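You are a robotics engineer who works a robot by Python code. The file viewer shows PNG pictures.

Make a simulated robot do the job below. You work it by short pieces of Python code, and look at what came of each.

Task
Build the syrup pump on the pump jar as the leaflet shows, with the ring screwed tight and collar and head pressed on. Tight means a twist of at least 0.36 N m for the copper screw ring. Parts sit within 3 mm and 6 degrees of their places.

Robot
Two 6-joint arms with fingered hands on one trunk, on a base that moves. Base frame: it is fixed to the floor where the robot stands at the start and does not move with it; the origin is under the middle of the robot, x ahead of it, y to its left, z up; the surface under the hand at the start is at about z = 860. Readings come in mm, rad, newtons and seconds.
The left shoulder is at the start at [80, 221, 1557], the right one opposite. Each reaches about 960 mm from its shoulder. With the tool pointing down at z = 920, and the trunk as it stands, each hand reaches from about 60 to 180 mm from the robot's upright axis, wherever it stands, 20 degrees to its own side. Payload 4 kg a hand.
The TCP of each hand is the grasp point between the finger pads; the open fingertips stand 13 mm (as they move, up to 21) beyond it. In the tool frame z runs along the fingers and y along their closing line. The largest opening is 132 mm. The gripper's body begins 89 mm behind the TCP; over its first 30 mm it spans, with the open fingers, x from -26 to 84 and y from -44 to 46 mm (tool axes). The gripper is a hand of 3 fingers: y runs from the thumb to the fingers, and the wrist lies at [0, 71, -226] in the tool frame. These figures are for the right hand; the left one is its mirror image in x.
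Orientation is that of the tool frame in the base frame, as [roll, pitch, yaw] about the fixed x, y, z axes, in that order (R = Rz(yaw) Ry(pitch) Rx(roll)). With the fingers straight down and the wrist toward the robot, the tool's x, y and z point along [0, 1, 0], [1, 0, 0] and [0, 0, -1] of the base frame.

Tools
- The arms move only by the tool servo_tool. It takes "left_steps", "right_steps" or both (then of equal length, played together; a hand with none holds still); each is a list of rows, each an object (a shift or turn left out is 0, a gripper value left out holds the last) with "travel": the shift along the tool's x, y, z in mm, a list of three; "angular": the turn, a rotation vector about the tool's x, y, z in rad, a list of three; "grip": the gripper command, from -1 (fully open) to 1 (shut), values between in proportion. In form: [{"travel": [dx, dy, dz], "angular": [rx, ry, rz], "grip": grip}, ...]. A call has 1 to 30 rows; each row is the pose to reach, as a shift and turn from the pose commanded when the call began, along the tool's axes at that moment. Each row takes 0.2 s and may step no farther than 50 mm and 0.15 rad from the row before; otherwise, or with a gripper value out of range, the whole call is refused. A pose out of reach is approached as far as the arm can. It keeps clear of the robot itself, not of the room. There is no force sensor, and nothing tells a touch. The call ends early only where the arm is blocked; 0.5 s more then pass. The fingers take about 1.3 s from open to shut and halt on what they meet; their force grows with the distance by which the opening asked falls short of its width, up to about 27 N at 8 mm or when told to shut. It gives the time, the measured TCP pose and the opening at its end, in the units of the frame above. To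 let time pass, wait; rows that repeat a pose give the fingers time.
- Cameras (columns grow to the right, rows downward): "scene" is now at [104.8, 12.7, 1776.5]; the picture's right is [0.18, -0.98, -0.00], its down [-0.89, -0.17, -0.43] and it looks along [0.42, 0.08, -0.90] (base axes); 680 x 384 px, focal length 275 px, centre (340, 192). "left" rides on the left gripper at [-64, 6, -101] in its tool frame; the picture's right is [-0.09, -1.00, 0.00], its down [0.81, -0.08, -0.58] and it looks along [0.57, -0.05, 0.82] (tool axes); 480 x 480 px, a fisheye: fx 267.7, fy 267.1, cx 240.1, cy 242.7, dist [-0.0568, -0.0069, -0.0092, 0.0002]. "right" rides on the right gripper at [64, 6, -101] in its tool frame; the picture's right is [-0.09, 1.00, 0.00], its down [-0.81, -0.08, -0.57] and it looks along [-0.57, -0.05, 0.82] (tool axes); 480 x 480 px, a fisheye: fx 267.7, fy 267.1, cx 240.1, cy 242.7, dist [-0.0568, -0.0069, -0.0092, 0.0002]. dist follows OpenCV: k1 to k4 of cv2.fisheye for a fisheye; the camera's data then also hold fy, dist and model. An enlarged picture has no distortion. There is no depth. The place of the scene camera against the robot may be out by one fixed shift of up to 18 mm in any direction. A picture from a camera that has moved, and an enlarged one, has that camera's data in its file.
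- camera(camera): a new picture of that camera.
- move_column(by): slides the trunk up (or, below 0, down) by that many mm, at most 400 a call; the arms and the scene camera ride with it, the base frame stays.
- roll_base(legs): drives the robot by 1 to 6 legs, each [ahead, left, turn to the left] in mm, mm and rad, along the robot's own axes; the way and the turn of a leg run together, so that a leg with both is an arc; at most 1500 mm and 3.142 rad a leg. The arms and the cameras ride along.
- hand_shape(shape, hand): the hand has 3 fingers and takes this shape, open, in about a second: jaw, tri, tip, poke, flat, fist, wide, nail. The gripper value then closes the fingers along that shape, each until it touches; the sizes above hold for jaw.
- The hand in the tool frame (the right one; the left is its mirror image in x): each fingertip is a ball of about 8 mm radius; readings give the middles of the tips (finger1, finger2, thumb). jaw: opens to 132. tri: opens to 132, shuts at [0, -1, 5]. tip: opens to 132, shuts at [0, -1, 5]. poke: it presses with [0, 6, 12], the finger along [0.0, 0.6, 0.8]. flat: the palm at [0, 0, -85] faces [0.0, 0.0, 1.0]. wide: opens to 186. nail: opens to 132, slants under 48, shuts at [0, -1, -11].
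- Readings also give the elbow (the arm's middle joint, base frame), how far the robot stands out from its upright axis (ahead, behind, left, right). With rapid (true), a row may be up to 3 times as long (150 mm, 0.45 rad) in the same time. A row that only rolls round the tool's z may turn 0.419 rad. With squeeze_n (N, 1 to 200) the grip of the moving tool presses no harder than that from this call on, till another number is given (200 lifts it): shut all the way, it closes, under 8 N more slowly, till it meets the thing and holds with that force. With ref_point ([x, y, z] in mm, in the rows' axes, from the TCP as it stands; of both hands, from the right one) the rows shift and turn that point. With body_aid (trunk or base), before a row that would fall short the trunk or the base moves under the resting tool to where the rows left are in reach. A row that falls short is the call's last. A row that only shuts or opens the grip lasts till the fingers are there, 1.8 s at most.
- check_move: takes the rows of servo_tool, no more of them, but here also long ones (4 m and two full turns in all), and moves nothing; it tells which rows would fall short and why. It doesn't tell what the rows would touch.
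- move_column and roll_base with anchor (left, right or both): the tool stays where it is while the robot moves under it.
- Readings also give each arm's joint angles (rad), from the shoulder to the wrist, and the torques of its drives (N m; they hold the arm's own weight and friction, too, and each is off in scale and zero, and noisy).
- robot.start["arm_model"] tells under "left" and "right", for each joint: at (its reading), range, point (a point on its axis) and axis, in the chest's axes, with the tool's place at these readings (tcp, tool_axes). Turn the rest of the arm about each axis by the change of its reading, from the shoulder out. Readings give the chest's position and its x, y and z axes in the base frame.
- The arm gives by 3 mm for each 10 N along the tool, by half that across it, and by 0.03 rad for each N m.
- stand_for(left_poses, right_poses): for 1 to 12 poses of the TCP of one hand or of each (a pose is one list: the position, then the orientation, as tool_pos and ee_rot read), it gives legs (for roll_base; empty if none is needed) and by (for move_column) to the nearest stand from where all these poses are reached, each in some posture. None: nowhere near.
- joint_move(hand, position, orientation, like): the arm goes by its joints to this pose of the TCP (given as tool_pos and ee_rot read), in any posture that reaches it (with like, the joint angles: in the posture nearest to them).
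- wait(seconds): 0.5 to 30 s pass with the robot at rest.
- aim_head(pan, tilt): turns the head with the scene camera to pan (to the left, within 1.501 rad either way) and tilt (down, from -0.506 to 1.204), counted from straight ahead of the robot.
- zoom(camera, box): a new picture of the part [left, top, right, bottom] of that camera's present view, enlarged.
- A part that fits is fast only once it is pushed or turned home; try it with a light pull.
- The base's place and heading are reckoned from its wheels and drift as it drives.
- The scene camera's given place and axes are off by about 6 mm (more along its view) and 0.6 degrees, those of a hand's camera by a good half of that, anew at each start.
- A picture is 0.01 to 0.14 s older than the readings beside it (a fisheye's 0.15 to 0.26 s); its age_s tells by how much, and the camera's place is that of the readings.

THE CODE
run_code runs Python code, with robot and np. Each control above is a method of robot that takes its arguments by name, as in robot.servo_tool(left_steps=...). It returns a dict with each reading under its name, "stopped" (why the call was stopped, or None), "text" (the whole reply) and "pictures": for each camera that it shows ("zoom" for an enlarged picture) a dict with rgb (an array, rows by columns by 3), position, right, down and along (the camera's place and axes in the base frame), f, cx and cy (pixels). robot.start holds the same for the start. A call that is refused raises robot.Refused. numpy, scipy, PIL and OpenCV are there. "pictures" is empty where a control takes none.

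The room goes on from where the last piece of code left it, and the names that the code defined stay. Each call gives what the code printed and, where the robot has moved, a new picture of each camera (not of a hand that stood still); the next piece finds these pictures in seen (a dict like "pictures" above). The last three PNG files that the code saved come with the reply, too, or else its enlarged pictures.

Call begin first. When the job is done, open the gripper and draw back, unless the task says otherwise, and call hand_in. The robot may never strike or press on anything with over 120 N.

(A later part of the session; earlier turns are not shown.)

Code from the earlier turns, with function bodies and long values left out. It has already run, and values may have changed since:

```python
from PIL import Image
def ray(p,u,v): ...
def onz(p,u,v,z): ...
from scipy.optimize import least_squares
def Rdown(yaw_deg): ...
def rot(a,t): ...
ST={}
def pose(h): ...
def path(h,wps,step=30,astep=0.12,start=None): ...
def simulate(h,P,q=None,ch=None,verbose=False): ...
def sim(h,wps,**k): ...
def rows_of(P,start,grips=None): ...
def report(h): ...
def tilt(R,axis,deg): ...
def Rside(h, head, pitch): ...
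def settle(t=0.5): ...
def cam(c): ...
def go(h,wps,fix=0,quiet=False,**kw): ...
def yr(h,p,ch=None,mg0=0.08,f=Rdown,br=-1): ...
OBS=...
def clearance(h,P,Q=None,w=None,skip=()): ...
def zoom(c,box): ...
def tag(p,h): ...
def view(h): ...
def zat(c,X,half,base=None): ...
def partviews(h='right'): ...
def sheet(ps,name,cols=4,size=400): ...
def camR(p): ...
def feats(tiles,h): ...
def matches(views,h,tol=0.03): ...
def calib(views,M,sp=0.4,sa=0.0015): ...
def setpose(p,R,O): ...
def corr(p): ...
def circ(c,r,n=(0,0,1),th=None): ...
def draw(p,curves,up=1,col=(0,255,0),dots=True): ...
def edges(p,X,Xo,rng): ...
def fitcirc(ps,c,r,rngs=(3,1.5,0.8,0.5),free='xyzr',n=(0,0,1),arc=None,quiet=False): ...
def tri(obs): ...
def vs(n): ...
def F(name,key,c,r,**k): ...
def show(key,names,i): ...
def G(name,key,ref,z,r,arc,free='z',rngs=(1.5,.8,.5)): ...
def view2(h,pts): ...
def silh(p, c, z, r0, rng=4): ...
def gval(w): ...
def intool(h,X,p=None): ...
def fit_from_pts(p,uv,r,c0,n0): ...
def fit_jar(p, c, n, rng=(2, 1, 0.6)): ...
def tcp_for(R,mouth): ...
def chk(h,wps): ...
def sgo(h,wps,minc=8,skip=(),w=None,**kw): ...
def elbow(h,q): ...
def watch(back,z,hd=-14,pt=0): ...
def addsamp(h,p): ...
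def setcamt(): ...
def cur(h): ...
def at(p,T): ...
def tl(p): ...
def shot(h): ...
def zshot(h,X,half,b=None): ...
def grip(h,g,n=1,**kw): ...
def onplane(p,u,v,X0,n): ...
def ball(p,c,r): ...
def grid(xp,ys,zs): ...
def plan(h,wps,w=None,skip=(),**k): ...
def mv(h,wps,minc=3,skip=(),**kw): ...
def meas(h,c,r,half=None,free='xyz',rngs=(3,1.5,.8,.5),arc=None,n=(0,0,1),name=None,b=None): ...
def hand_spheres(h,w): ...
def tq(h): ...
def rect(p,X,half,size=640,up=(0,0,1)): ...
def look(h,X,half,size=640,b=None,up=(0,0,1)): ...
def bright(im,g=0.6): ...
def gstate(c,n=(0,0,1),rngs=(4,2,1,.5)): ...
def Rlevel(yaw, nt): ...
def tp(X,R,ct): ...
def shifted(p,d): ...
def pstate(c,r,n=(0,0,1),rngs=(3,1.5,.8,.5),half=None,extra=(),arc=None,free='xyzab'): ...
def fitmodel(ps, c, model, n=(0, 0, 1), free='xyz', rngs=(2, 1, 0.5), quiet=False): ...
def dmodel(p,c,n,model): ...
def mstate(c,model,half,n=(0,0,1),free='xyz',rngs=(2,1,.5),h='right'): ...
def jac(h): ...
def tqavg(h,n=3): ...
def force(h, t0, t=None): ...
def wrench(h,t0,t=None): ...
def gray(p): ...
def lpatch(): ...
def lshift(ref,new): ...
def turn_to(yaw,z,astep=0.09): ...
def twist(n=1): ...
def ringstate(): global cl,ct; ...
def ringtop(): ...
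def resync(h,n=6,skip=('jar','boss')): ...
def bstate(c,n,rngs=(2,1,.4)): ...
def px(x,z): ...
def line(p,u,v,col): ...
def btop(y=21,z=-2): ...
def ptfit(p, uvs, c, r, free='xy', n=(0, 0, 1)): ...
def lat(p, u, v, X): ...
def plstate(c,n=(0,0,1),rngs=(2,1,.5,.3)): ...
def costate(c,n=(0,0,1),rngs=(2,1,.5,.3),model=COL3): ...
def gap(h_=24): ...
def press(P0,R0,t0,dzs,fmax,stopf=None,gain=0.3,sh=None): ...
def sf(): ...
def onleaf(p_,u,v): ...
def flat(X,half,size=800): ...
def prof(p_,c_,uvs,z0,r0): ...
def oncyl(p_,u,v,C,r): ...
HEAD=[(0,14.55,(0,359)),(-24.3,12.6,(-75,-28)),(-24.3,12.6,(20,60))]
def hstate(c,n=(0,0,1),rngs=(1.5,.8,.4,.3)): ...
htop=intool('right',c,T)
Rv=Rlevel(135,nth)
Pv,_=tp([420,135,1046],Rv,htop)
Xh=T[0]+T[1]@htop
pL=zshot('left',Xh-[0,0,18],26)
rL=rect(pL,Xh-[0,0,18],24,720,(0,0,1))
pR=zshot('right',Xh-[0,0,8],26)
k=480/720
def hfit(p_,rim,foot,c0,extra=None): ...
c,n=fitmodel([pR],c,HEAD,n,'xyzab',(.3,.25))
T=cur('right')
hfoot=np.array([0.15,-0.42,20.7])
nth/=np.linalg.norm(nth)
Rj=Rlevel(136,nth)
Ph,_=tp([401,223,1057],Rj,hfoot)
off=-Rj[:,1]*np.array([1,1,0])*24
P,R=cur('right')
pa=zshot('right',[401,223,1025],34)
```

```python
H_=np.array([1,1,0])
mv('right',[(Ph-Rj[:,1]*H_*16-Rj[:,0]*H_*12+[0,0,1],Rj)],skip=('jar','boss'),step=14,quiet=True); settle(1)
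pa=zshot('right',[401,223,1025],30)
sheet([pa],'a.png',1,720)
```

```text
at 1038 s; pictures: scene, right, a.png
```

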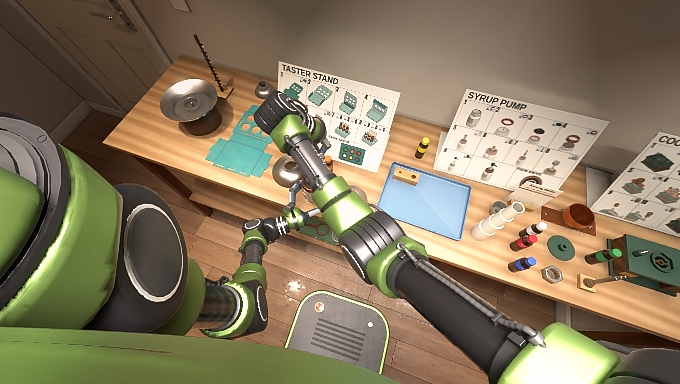

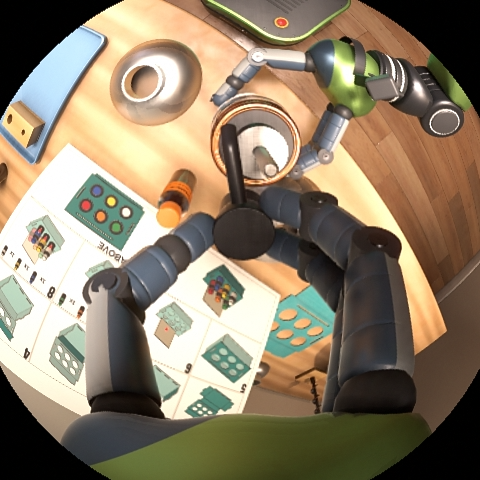

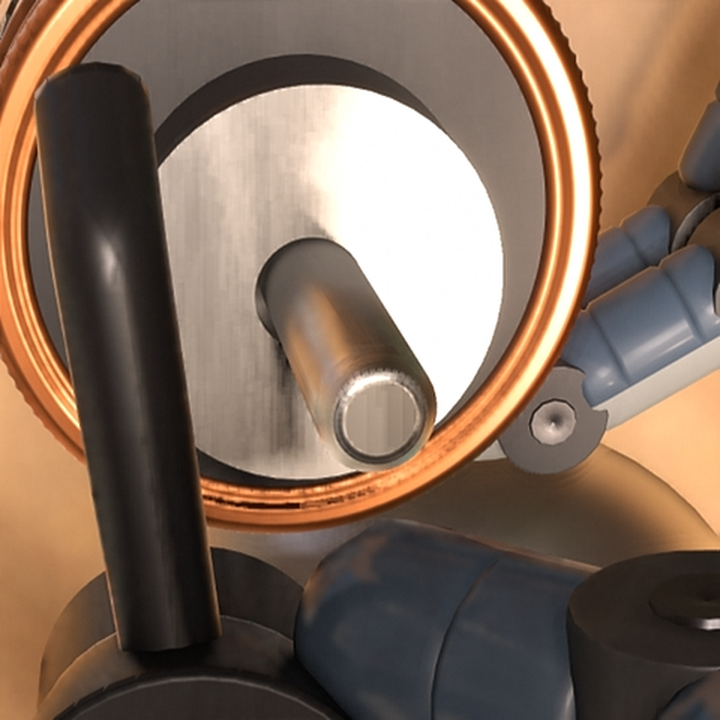

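```python
cc_=ptfit(pa,[(u*k,v*k) for u,v in ((325,84),(502,270),(200,125),(440,125),(470,385),(290,480))],[401,223,1006],19.71,free='xyz')
cc_,_=fitmodel([pa],cc_,[(0,19.71,(-50,130))],free='xyz',rngs=(.5,.3))
for dz_ in (39,40,41,42): print(dz_,onz(pa,381*k,420*k,cc_[2]+dz_)-cc_)
soff=onz(pa,381*k,420*k,cc_[2]+40.5)-cc_
stop=cc_+soff
mv('right',[tp(stop+[0,0,10],Rj,hfoot)],skip=('jar','boss','stem'),step=10,quiet=True)
mv('right',[tp(stop+[0,0,4],Rj,hfoot)],skip=('jar','boss','stem'),step=4,quiet=True); settle()
pb=zshot('right',[401,223,1030],34)
sheet([draw(pa,[circ(cc_,19.71),circ(stop,3.6)]),pb],'a.png',2,720)
```

```text
ptfit [ 399.17  219.68 1004.36] [-0.06 -0.16 -0.05  0.2   0.02  0.04]
fit [ 399.25  219.87 1003.88] tilt [0. 0.] med 0.01 27
39 [-2.    1.49 39.  ]
40 [-2.17  1.15 40.  ]
41 [-2.34  0.81 41.  ]
42 [-2.51  0.47 42.  ]
at 1041 s; pictures: scene, right, a.png
```

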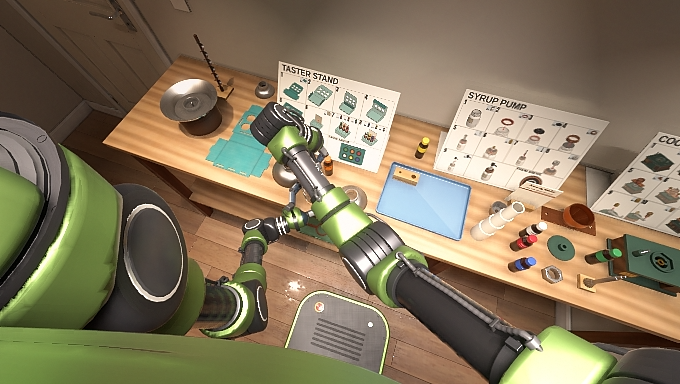

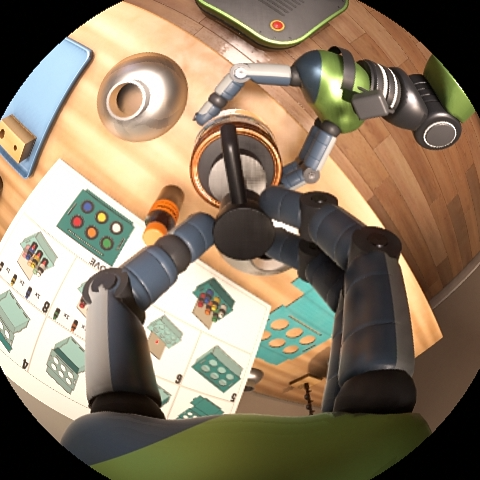

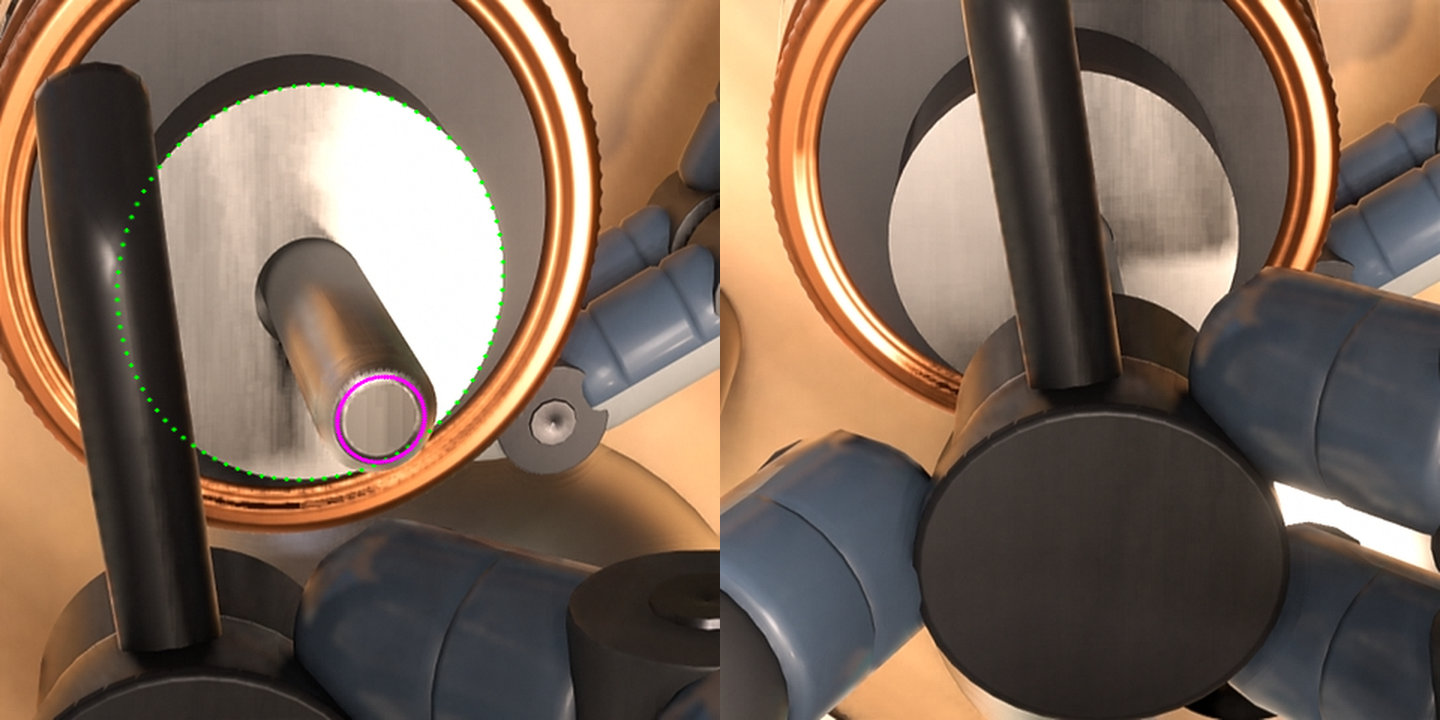

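```python
def colfit(p_,c0,pts=None):
    if pts is not None: c0=ptfit(p_,[(u*k,v*k) for u,v in pts],c0,19.71,free='xyz')
    return fitmodel([p_],c0,[(0,19.71,(-120,-35)),(0,19.71,(10,95))],free='xyz',rngs=(.6,.4,.3))[0]
cc2=colfit(pb,cc_,[(169,230),(205,130),(250,96),(370,73),(470,125),(519,230),(215,335)])
T=cur('right'); foot=T[0]+T[1]@hfoot
print('foot-stem',foot-(cc2+soff),'foot-collar',foot-cc2)
c,n=fitmodel([pb],T[0]+T[1]@[0.27,0.28,-3.6],HEAD,T[1]@nth,'xyzab',(.4,.3)); print(intool('right',c-n*24.3,T),n@T[1])
sheet([draw(pb,[circ(cc2,19.71),circ(cc2+soff,5.15),circ(foot,12.6),circ(foot,5.4)])],'a.png',1,720)
```

```text
ptfit [399.88 220.61 999.85] [ 0.36  0.4  -0.1  -0.34 -0.31  0.46 -0.53]
fit [ 399.23  219.98 1003.7 ] tilt [0. 0.] med 0.01 48
foot-stem [ 0.02 -0.11  4.17] foot-collar [-2.23  0.87 44.67]
fit [ 397.08  220.5  1072.82] tilt [ 0.06 -0.62] med 0.03 93
[ 0.17 -0.52 20.55] [ 0.01  0.02 -1.  ]
at 1041 s; pictures: a.png
```

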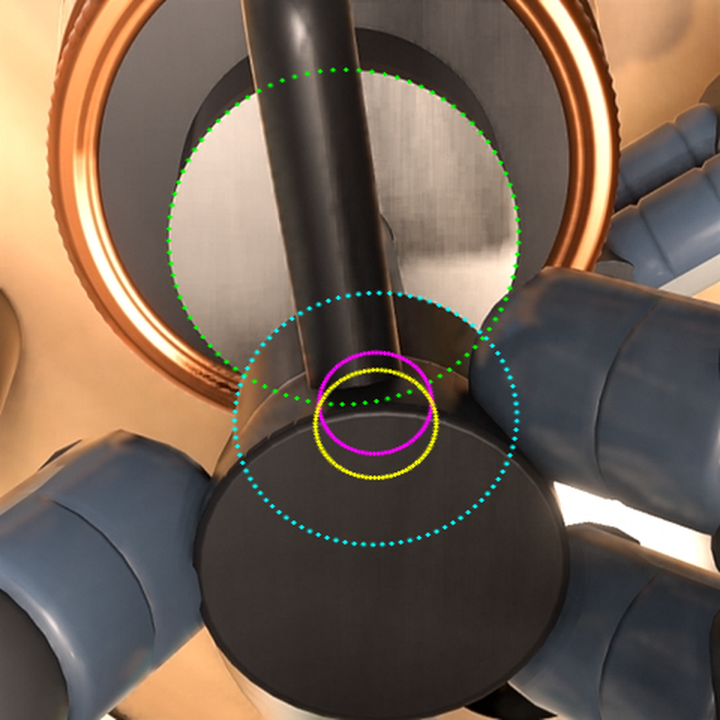

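```python
Fq=foot.copy(); t0=None
for dz_ in (1.5,3,4.5,6,7.5,9):
    mv('right',[tp(Fq+[0,0,-dz_],Rj,hfoot)],skip=('jar','boss','stem'),quiet=True)
    if t0 is None: t0=tqavg('right',2)
    F_=force('right',t0); print(dz_,F_)
    if F_[2]>2.2: break
else:
    Fq=Fq+[1.8,-0.7,0]
    mv('right',[tp(Fq+[0,0,-9.5],Rj,hfoot)],skip=('jar','boss','stem'),quiet=True); print('centred',force('right',t0))
pb=zshot('right',[401,223,1030],34)
T=cur('right'); c,n=fitmodel([pb],T[0]+T[1]@[0.27,0.28,-3.6],HEAD,T[1]@nth,'xyzab',(.6,.4,.3)); print(intool('right',c-n*24.3,T),n@T[1])
sheet([pb,bright(look('left',[400,222,1016],22)['rgb'])],'a.png',2,720)
```

```text
1.5 [-0.1   0.13  0.23]
3 [ 0.04  0.02 -0.03]
4.5 [-0.3   0.12  0.12]
6 [0.13 0.12 0.45]
7.5 [-0.13 -0.13  0.28]
9 [-0.3  -0.3  -0.11]
centred [-0.41 -0.03  0.52]
fit [ 399.04  219.87 1063.1 ] tilt [ 0.08 -0.71] med 0.02 103
[-0.   -0.56 20.77] [ 0.01  0.02 -1.  ]
at 1049 s; pictures: scene, right, a.png
```

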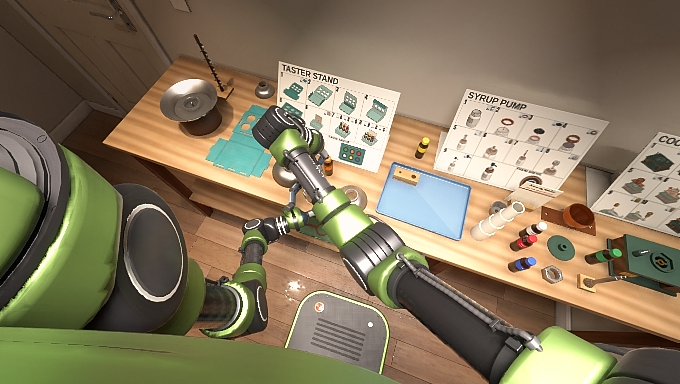

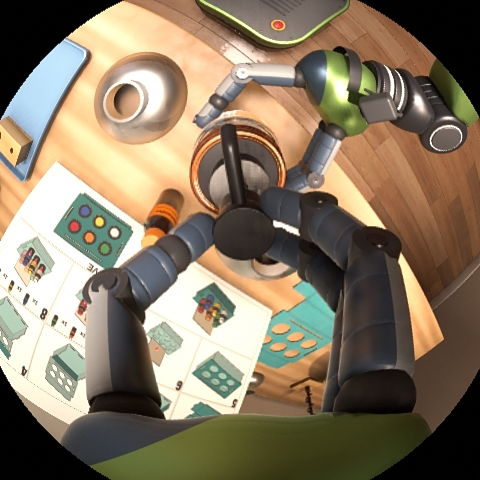

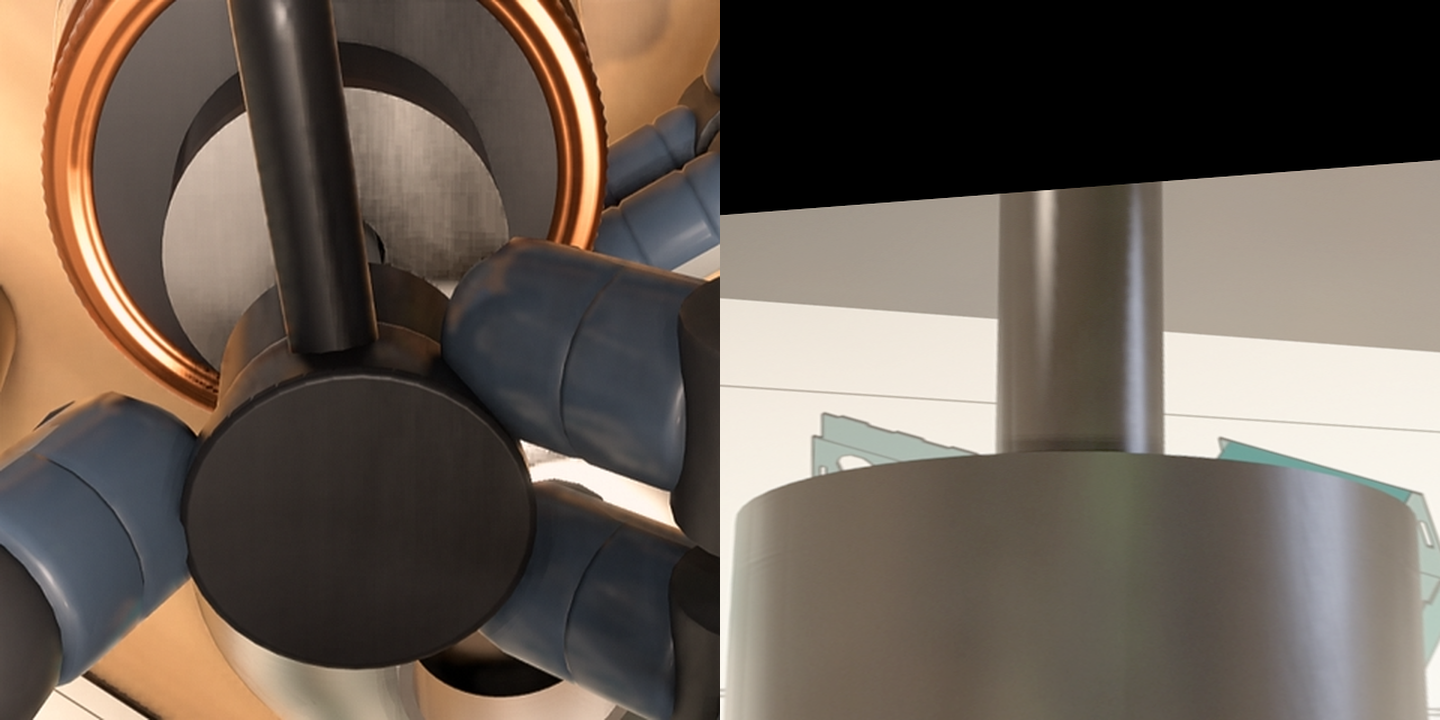

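```python
def spouthead(p_,c_,uvs):
    out=[]
    for u,v,dz_ in uvs:
        X=onz(p_,u,v,c_[2]+dz_); out.append((round(float(np.degrees(np.arctan2(X[1]-c_[1],X[0]-c_[0]))%360),1),round(float(np.linalg.norm(X[:2]-c_[:2])),1)))
    return out
sp=spouthead(pb,c,[(333*k,335*k,-6.5),(308*k,170*k,-8),(284*k,5*k,-10)]); print(sp)
dy=220.5-sp[-1][0]; print(dy)
Rj2=rot(np.array([0,0,1.]),np.radians(dy))@Rj
mv('right',[tp(Fq+[0,0,-10.5],Rj2,hfoot)],skip=('jar','boss','stem'),astep=0.04,quiet=True)
mv('right',[tp(Fq+[0,0,-11.5],Rj2,hfoot)],skip=('jar','boss','stem'),quiet=True); t0=tqavg('right',2)
for dz_ in np.arange(12.5,22,1.2):
    mv('right',[tp(Fq+[0,0,-dz_],Rj2,hfoot)],skip=('jar','boss','stem'),quiet=True)
    F_=force('right',t0); print(round(dz_,1),F_)
    if F_[2]>3: break
pb=zshot('right',[401,223,1030],34)
T=cur('right'); c,n=fitmodel([pb],T[0]+T[1]@[0.27,0.28,-3.6],HEAD,T[1]@nth,'xyzab',(.6,.4,.3)); print(intool('right',c-n*24.3,T),n@T[1])
sheet([pb],'a.png',1,720)
```

```text
[(228.6, 14.2), (228.8, 27.3), (228.8, 38.8)]
-8.300000000000011
12.5 [-0.33 -0.16  0.35]
13.7 [-0.18  0.12  2.01]
14.9 [-0.37 -0.5   4.43]
fit [ 398.98  219.69 1058.56] tilt [-0.6 -0.2] med 0.03 106
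[ 0.03 -0.96 19.9 ] [ 0.01  0.03 -1.  ]
at 1055 s; pictures: scene, right, a.png
```

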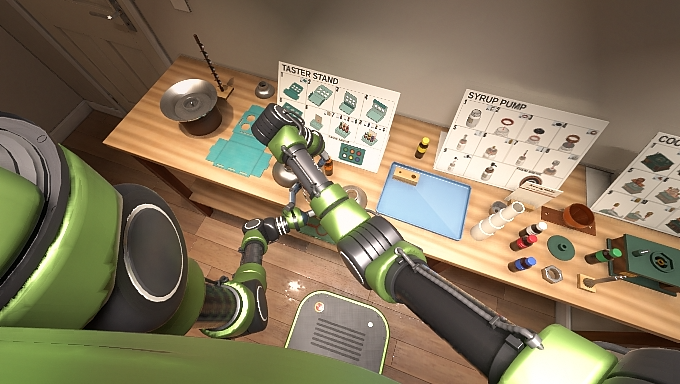

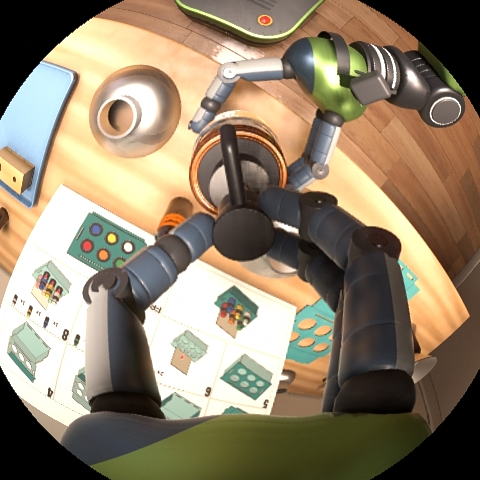

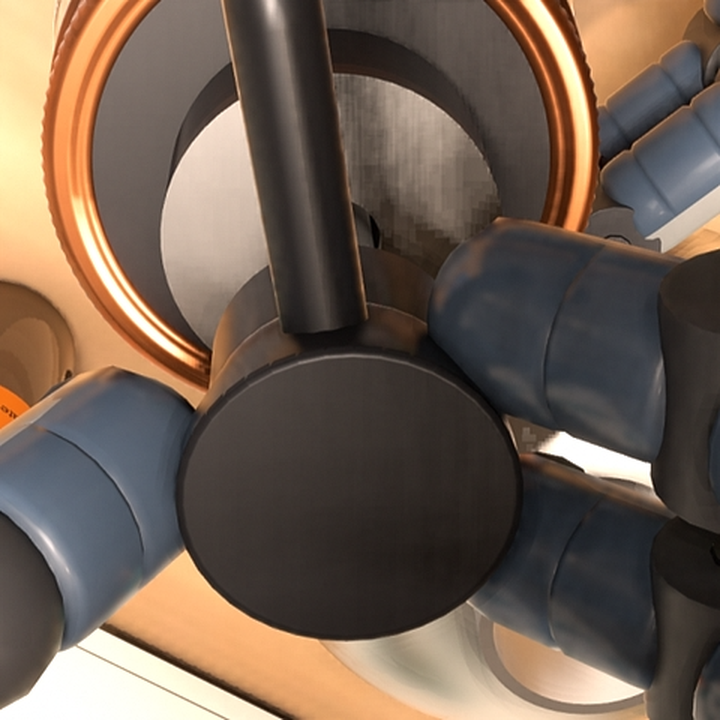

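```python
mv('right',[tp(Fq+[0,0,-13.2],Rj2,hfoot)],skip=('jar','boss','stem'),quiet=True)
grip('right',gval(24),n=2); grip('right',gval(34),n=2); settle()
P,R=cur('right')
mv('right',[(P+[0,0,12],R),(P+[0,0,24],Rdown(138))],skip=('jar','boss','stem'),step=8,quiet=True); settle()
OBS['stem']=(399,220,15,1060)
pb=zshot('right',[399,220,1035],36)
sheet([pb],'a.png',1,720)
```

```text
at 1061 s; pictures: scene, right, a.png
```

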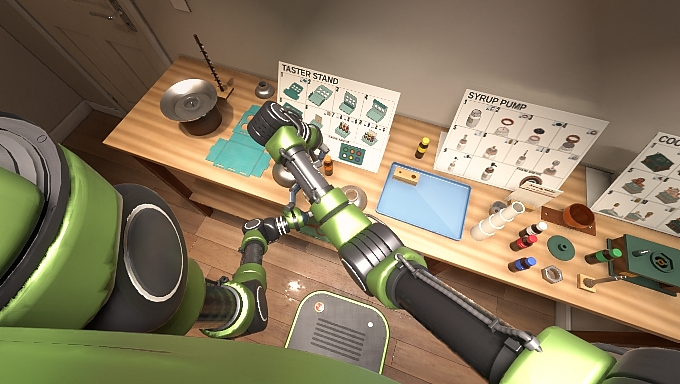

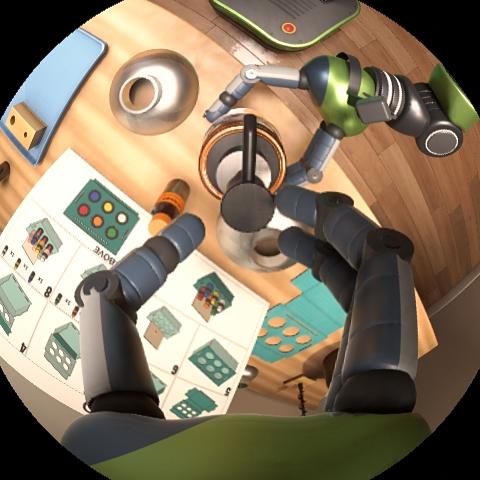

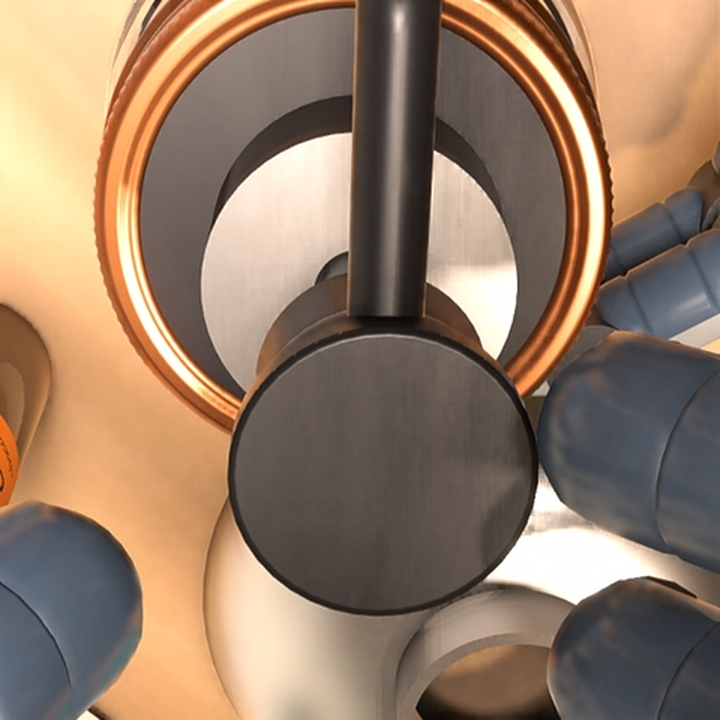

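```python
def sideview():
    P,R=cur('right'); grip('right',gval(90),n=1)
    mv('right',[(np.r_[P[:2],max(P[2],1085)],Rdown(150)),(np.array([400,110,1080.]),Rdown(170)),(np.array([395,100,990.]),Rdown(172))],skip=('jar','boss'),quiet=True); settle()
    p_=zshot('right',[399,220,1022],52); return rect(p_,[399,220,1022],48,960,(0,0,1))
mv('right',[(cur('right')[0]+[0,0,8],cur('right')[1])],skip=('jar','boss','stem'),quiet=True)
SV0=sideview(); Image.fromarray(bright(SV0['rgb'])).save('a.png')
```

```text
at 1067 s; pictures: scene, right, a.png
```

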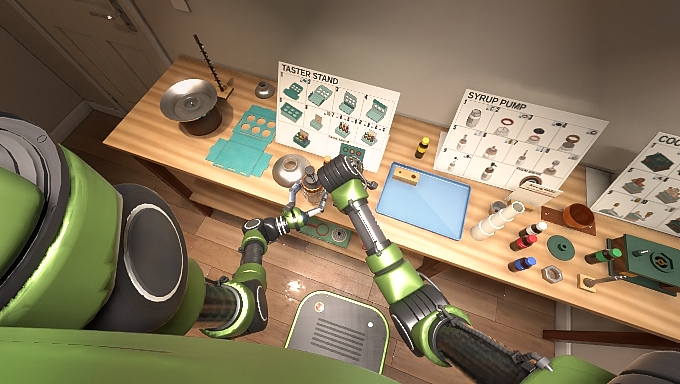

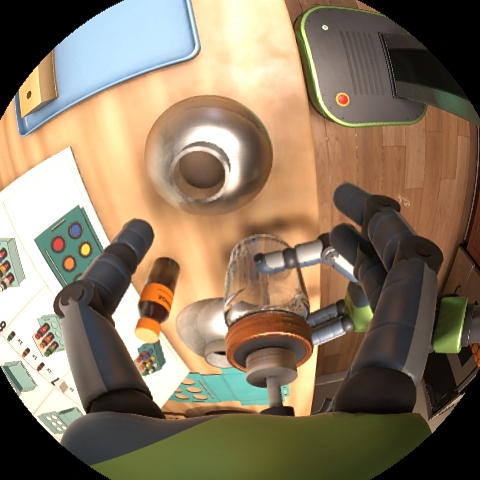

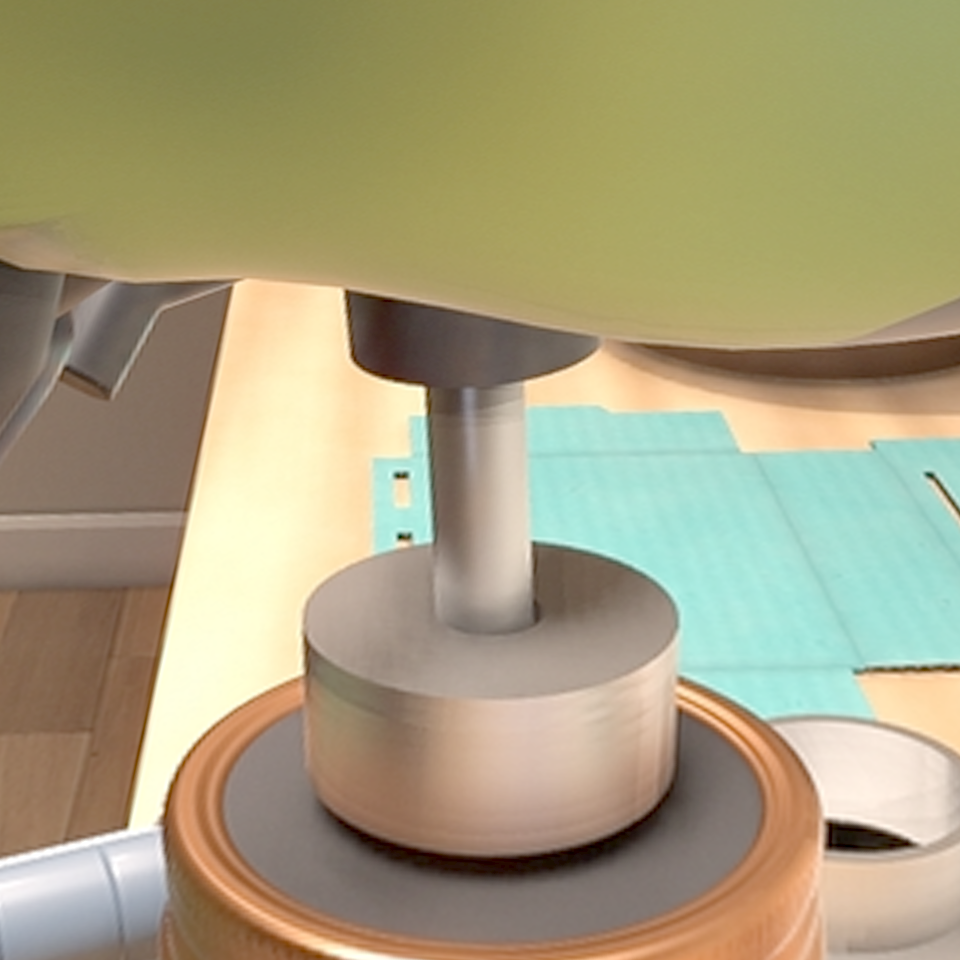

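```python
mv('right',[(np.array([395,100,1018.]),Rdown(172))],quiet=True); settle()
p_=zshot('right',[399,220,1022],55); SV1=rect(p_,[399,220,1022],52,960,(0,0,1)); Image.fromarray(bright(SV1['rgb'])).save('a.png')
c0=ptfit(SV0,[(304,625),(680,622),(490,699),(540,543),(360,675),(630,670)],[399,220,1004],19.71,free='xyz')
c0,_=fitmodel([SV0],c0,[(0,19.71,(-130,130)),(-17.2,19.71,(-50,50))],free='xyz',rngs=(.6,.4,.3))
c1=ptfit(SV0,[(470,388),(353,358),(598,343),(400,380),(550,375)],c0+[-1,-1,31],12.6,free='xyz'); print(c1-c0)
```

```text
ptfit [ 400.75  226.42 1004.35] [ 0.11  0.33  0.07 -0.15 -0.07 -0.31]
fit [ 400.47  223.81 1005.57] tilt [0. 0.] med 0.03 85
ptfit [ 398.74  226.22 1034.06] [ 0.52 -0.26  0.23  0.11 -0.66]
[-1.72  2.41 28.49]
at 1069 s; pictures: scene, right, a.png
```

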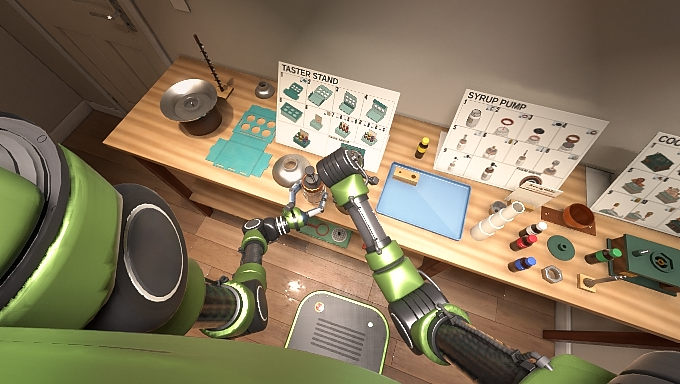

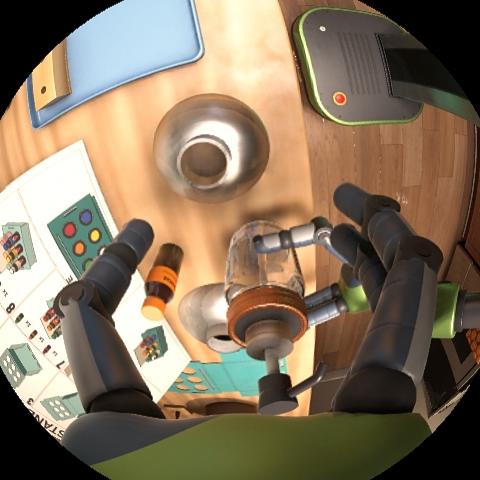

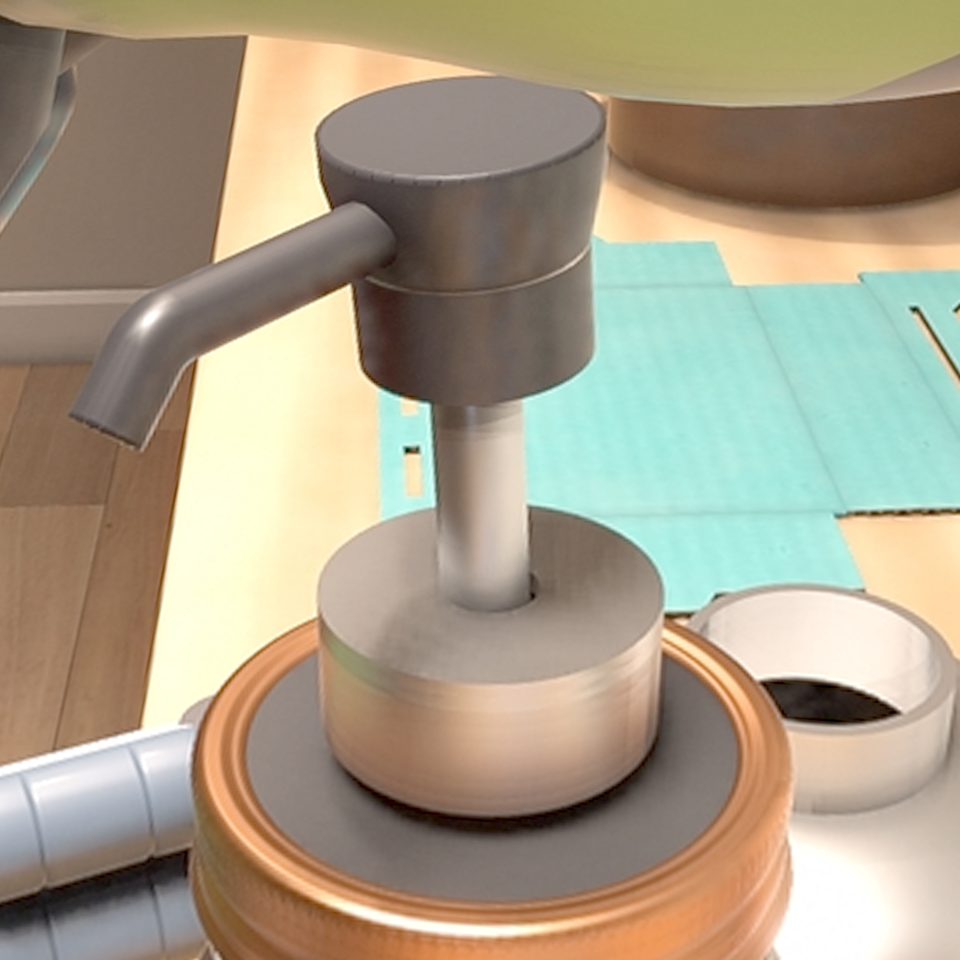

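```python
HEADS=[(0,14.55,(90,270)),(-12.3,12.6,(-20,70)),(-24.3,12.6,(-70,70))]
def sidefit(p_,c0,h0,n0=(0,0,1)):
    c0,_=fitmodel([p_],c0,[(0,19.71,(-130,130)),(-17.2,19.71,(-50,50))],free='xyz',rngs=(1.5,.8,.4,.3))
    h1,n1=fitmodel([p_],h0,HEADS,n0,'xyzab',rngs=(1.5,.8,.4,.3))
    print('rim-collar',h1-c0,'foot-collar',h1-24.3*n1-c0)
    return c0,h1,n1,draw(p_,[circ(c0,19.71),circ(c0-[0,0,17.2],19.71),circ(h1,14.55,n1),circ(h1-24.3*n1,12.6,n1)])
h0=ptfit(SV1,[(316,135),(607,118),(470,76),(440,184)],c0+[-3,-1,55],14.55,free='xyz')
c0,h1,n1,im=sidefit(SV1,c0,h0,(-0.05,-0.02,1))
sheet([im],'b.png',1,800)
mv('right',[(np.array([398,110,1090.]),Rdown(165)),(np.array([398,220,1090.]),Rdown(150))],quiet=True); settle()
grip('right',gval(30),n=2); 
p=zshot('right',[397,220,1058],28); sheet([p],'a.png',1,640)
```

```text
ptfit [ 396.06  205.97 1066.4 ] [-1.13 -1.05  0.93  0.97]
fit [ 400.51  223.36 1006.33] tilt [0. 0.] med 0.02 95
fit [ 396.93  218.96 1062.09] tilt [-3.97 -2.06] med 0.03 91
rim-collar [-3.58 -4.4  55.76] foot-collar [-1.91 -3.53 31.53]
at 1074 s; pictures: scene, right, b.png, a.png
```

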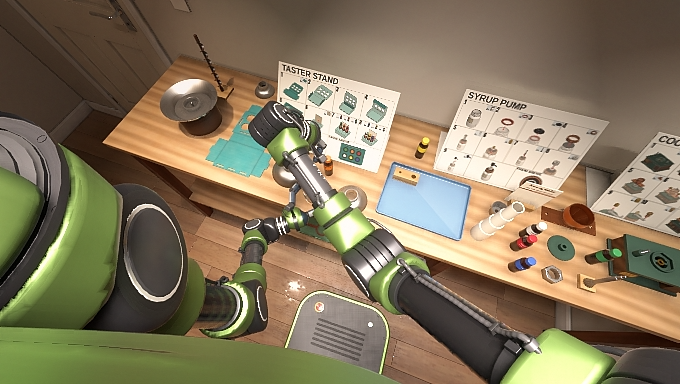

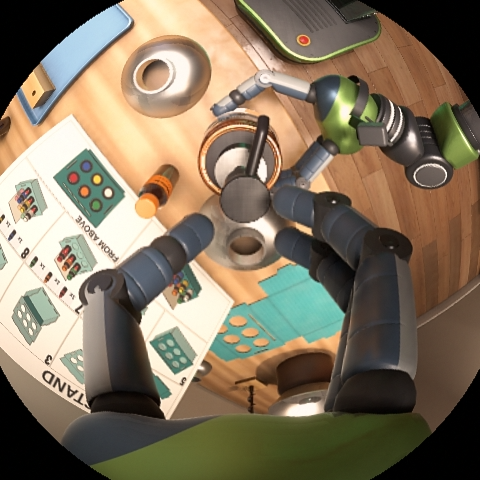

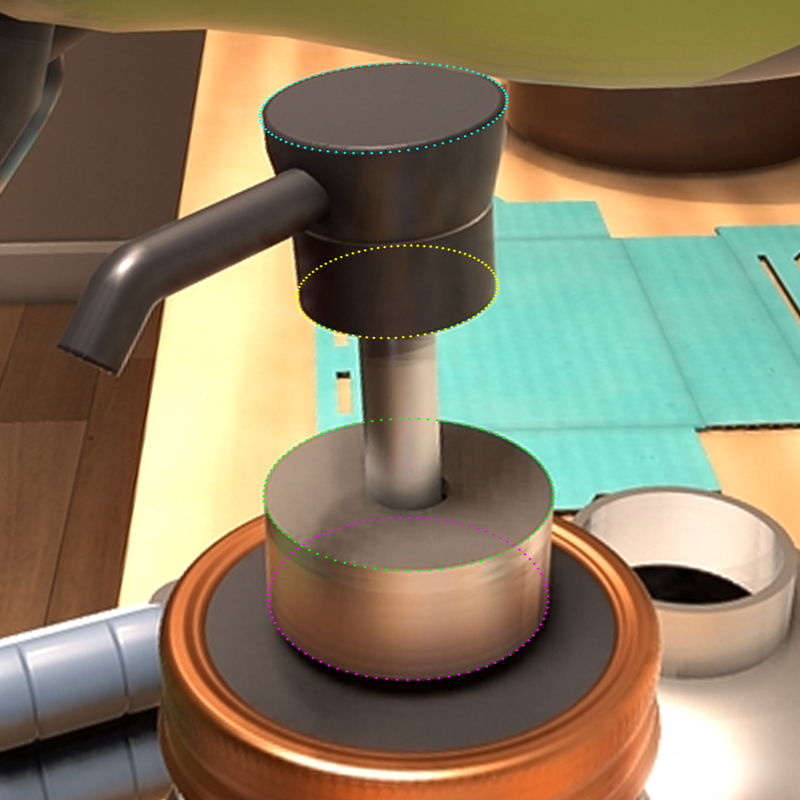

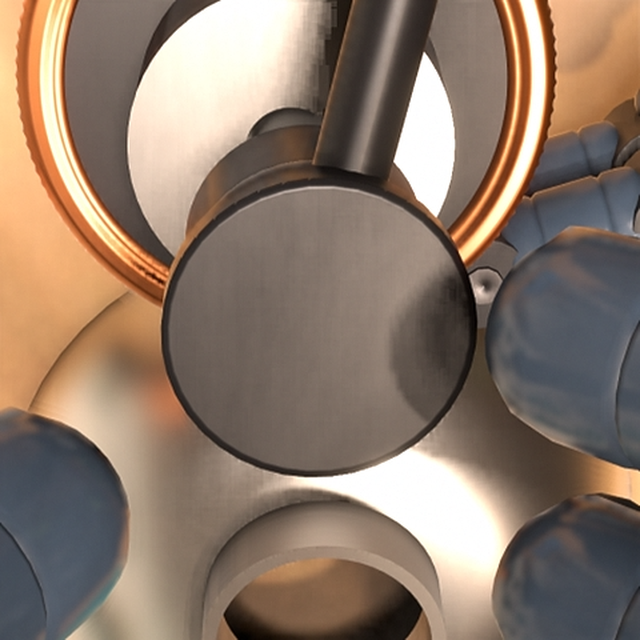

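```python
kk=480/640
hc=ptfit(p,[(u*kk,v*kk) for u,v in ((162,330),(477,325),(320,475),(215,440),(430,435),(200,230))],[397,220,1059],14.55,free='xyz')
hc,_=fitmodel([p],hc,[(0,14.55,(50,310))],(-0.06,-0.05,1),'xyz',(.6,.4,.3))
p2=zshot('right',[399,220,1004],30)
cc3=ptfit(p,[(u*kk,v*kk) for u,v in ((128,150),(160,50),(200,10),(455,140),(440,75),(150,235))],[399,220,1004],19.71,free='xy')
cc3=colfit(p2,cc3); print('head-collar',hc-cc3)
Rk=Rdown(150); gp=np.array([0,1.0,14.6])
grip('right',1,n=1,squeeze_n=3); settle(); print(ST['right_fingertips'])
Pk,_=tp(hc+[0,0,0.7],Rk,gp)
mv('right',[(Pk+[0,0,6],Rk)],skip=('jar','boss','stem'),quiet=True)
mv('right',[(Pk+[0,0,3.5],Rk)],skip=('jar','boss','stem'),quiet=True); t0=tqavg('right',2)
for dz_ in (-2,-0.8,0.4,1.6,2.8,4):
    mv('right',[(Pk+[0,0,-dz_],Rk)],skip=('jar','boss','stem'),quiet=True); F_=force('right',t0); print(dz_,F_)
    if F_[2]>2.5: break
pq=zshot('right',[399,220,1040],36)
sheet([draw(p2,[circ(cc3,19.71)]),pq],'a.png',2,640)
```

```text
ptfit [ 396.58  219.74 1059.27] [-0.21 -0.18  0.04 -0.02  0.15  0.22]
fit [ 396.78  220.   1058.19] tilt [-3.44 -2.86] med 0.05 69
ptfit [ 400.5   220.54 1004.  ] [-0.21 -0.09  0.21  0.    0.2   0.4 ]
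fit [ 400.55  220.7  1002.98] tilt [0. 0.] med 0.01 45
head-collar [-3.77 -0.7  55.2 ]
[[11.2, 2.3, 5.0], [-11.2, 3.3, 4.6], [0.7, -6.7, 3.5]]
-2 [0.05 0.33 0.23]
-0.8 [ 0.28 -0.04 -0.8 ]
0.4 [0.48 0.06 0.64]
1.6 [0.48 0.06 3.31]
at 1083 s; pictures: scene, right, a.png
```

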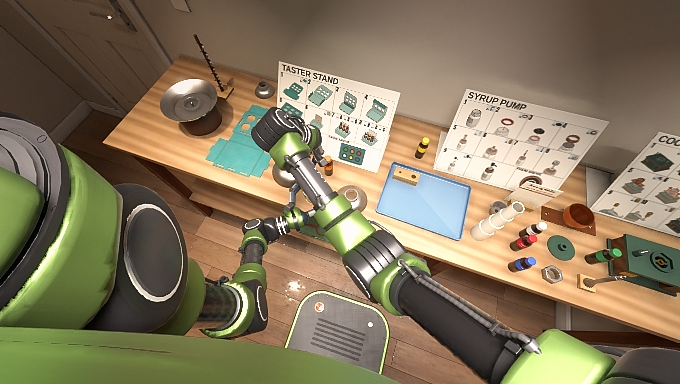

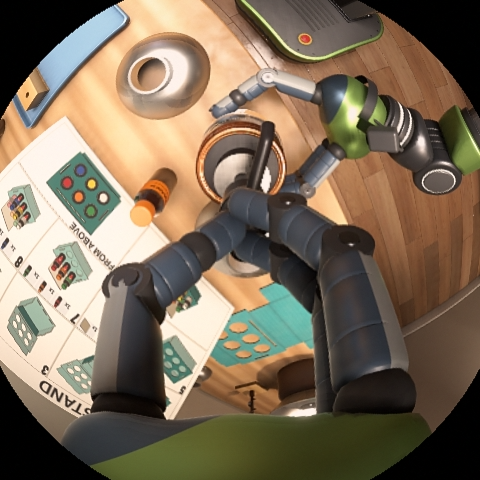

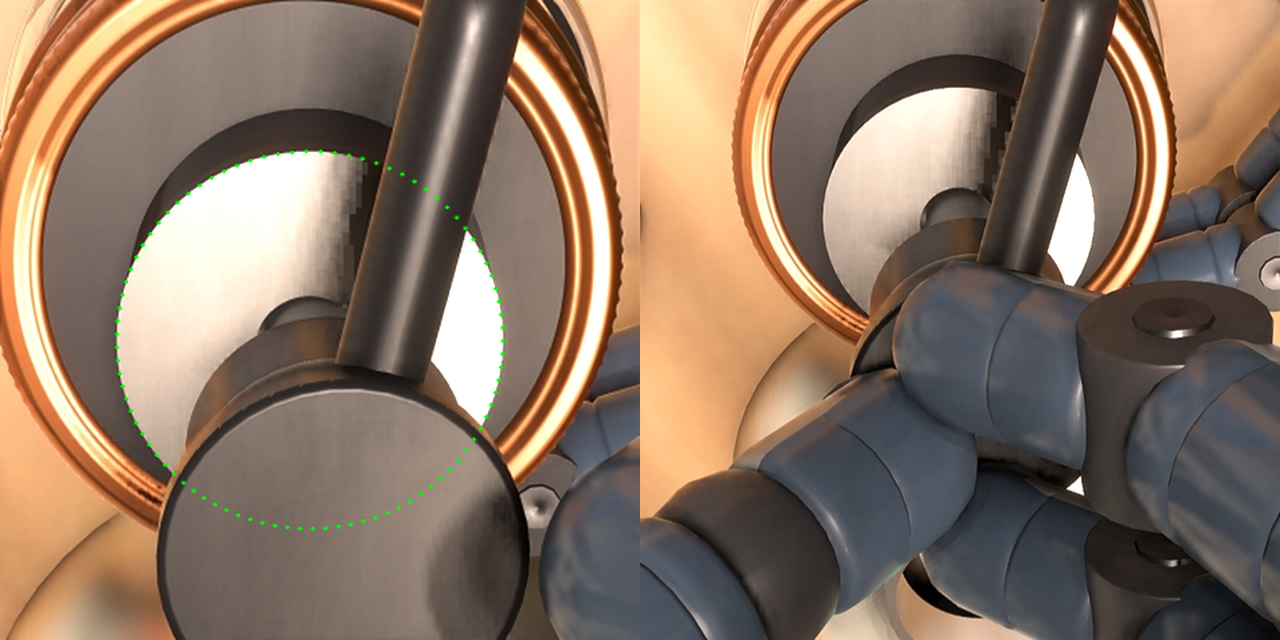

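```python
Pk2=Pk+[3.2,0.7,0]
mv('right',[(Pk2+[0,0,-2.0],Rk)],skip=('jar','boss','stem'),step=1.5,quiet=True); print(force('right',t0))
ims=[zshot('right',[399,220,1040],36)]
def sf2(): return False,(np.round(pose('right')[0][2],1),ST['right_fingertips'])
sh_,dzl=press(Pk2,Rk,t0,(3.5,5,6.5,8,9.5,11,12.5,14,15.5,17),27,sf2,gain=0.25)
ims.append(zshot('right',[399,220,1040],36)); ims.append(bright(look('left',[400,222,1005],26)['rgb']))
sheet(ims,'a.png',3,600)
```

```text
[ 0.28 -0.3   2.68]
3.5 shift [ 0.1 -0.1] F [ 0.4 -0.2  4.4] dev [0.3 2.2 3. ] (np.float64(1073.0), [[11.2, 2.3, 5.0], [-11.2, 3.3, 4.6], [0.1, -5.5, 3.1]]) w 0.0 None
5 shift [ 0.2 -0.1] F [-0.1 -0.4  7.6] dev [0.7 1.7 4.3] (np.float64(1072.8), [[11.2, 2.3, 5.0], [-11.2, 3.3, 4.6], [-0.1, -7.4, 2.8]]) w 0.0 None
6.5 shift [ 0.1 -0.2] F [-0.1 -1.1 10.1] dev [1.  3.7 5.7] (np.float64(1072.7), [[11.2, 2.3, 5.0], [-11.2, 3.3, 4.6], [-0.1, -7.4, 2.8]]) w 0.0 None
8 shift [ 0.1 -0.5] F [-0.9 -1.5 13.8] dev [1.3 4.4 7.1] (np.float64(1072.6), [[11.2, 2.3, 5.0], [-11.2, 3.3, 4.6], [-0.1, -6.4, 3.1]]) w 0.0 None
9.5 shift [-0.1 -0.9] F [-0.5 -0.8 15.1] dev [1.4 4.5 8.5] (np.float64(1072.5), [[11.7, 3.0, 4.1], [-11.2, 3.3, 4.6], [-0.1, -6.4, 3.1]]) w 0.0 None
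11 shift [-0.2 -1.1] F [-0.6 -1.2 19.5] dev [1.5 4.6 9.9] (np.float64(1072.4), [[11.7, 3.0, 4.1], [-11.8, 3.2, 4.4], [-0.1, -6.4, 3.1]]) w 0.0 None
12.5 shift [-0.4 -1.4] F [-0.8 -1.4 21.3] dev [ 1.6  4.9 11.3] (np.float64(1072.3), [[11.7, 3.0, 4.1], [-11.8, 3.2, 4.4], [-0.1, -6.4, 3.1]]) w 0.0 None
14 shift [-0.6 -1.7] F [-0.  -1.2 24.5] dev [ 0.7  4.8 11.8] (np.float64(1071.3), [[11.7, 3.0, 4.1], [-11.8, 3.2, 4.4], [-0.1, -6.4, 3.1]]) w 0.0 None
15.5 shift [-0.6 -2. ] F [ 0.1 -0.3 26.9] dev [ 0.7  4.6 13.2] (np.float64(1071.2), [[11.7, 3.0, 4.1], [-11.8, 3.2, 4.4], [-0.1, -6.4, 3.1]]) w 0.0 None
17 shift [-0.6 -2.1] F [-1.3 -1.1 31.2] dev [ 0.7  3.6 14.5] (np.float64(1071.0), [[11.7, 3.0, 4.1], [-11.8, 3.2, 4.4], [-0.1, -6.4, 3.1]]) w 0.0 None
at 1094 s; pictures: scene, right, a.png
```

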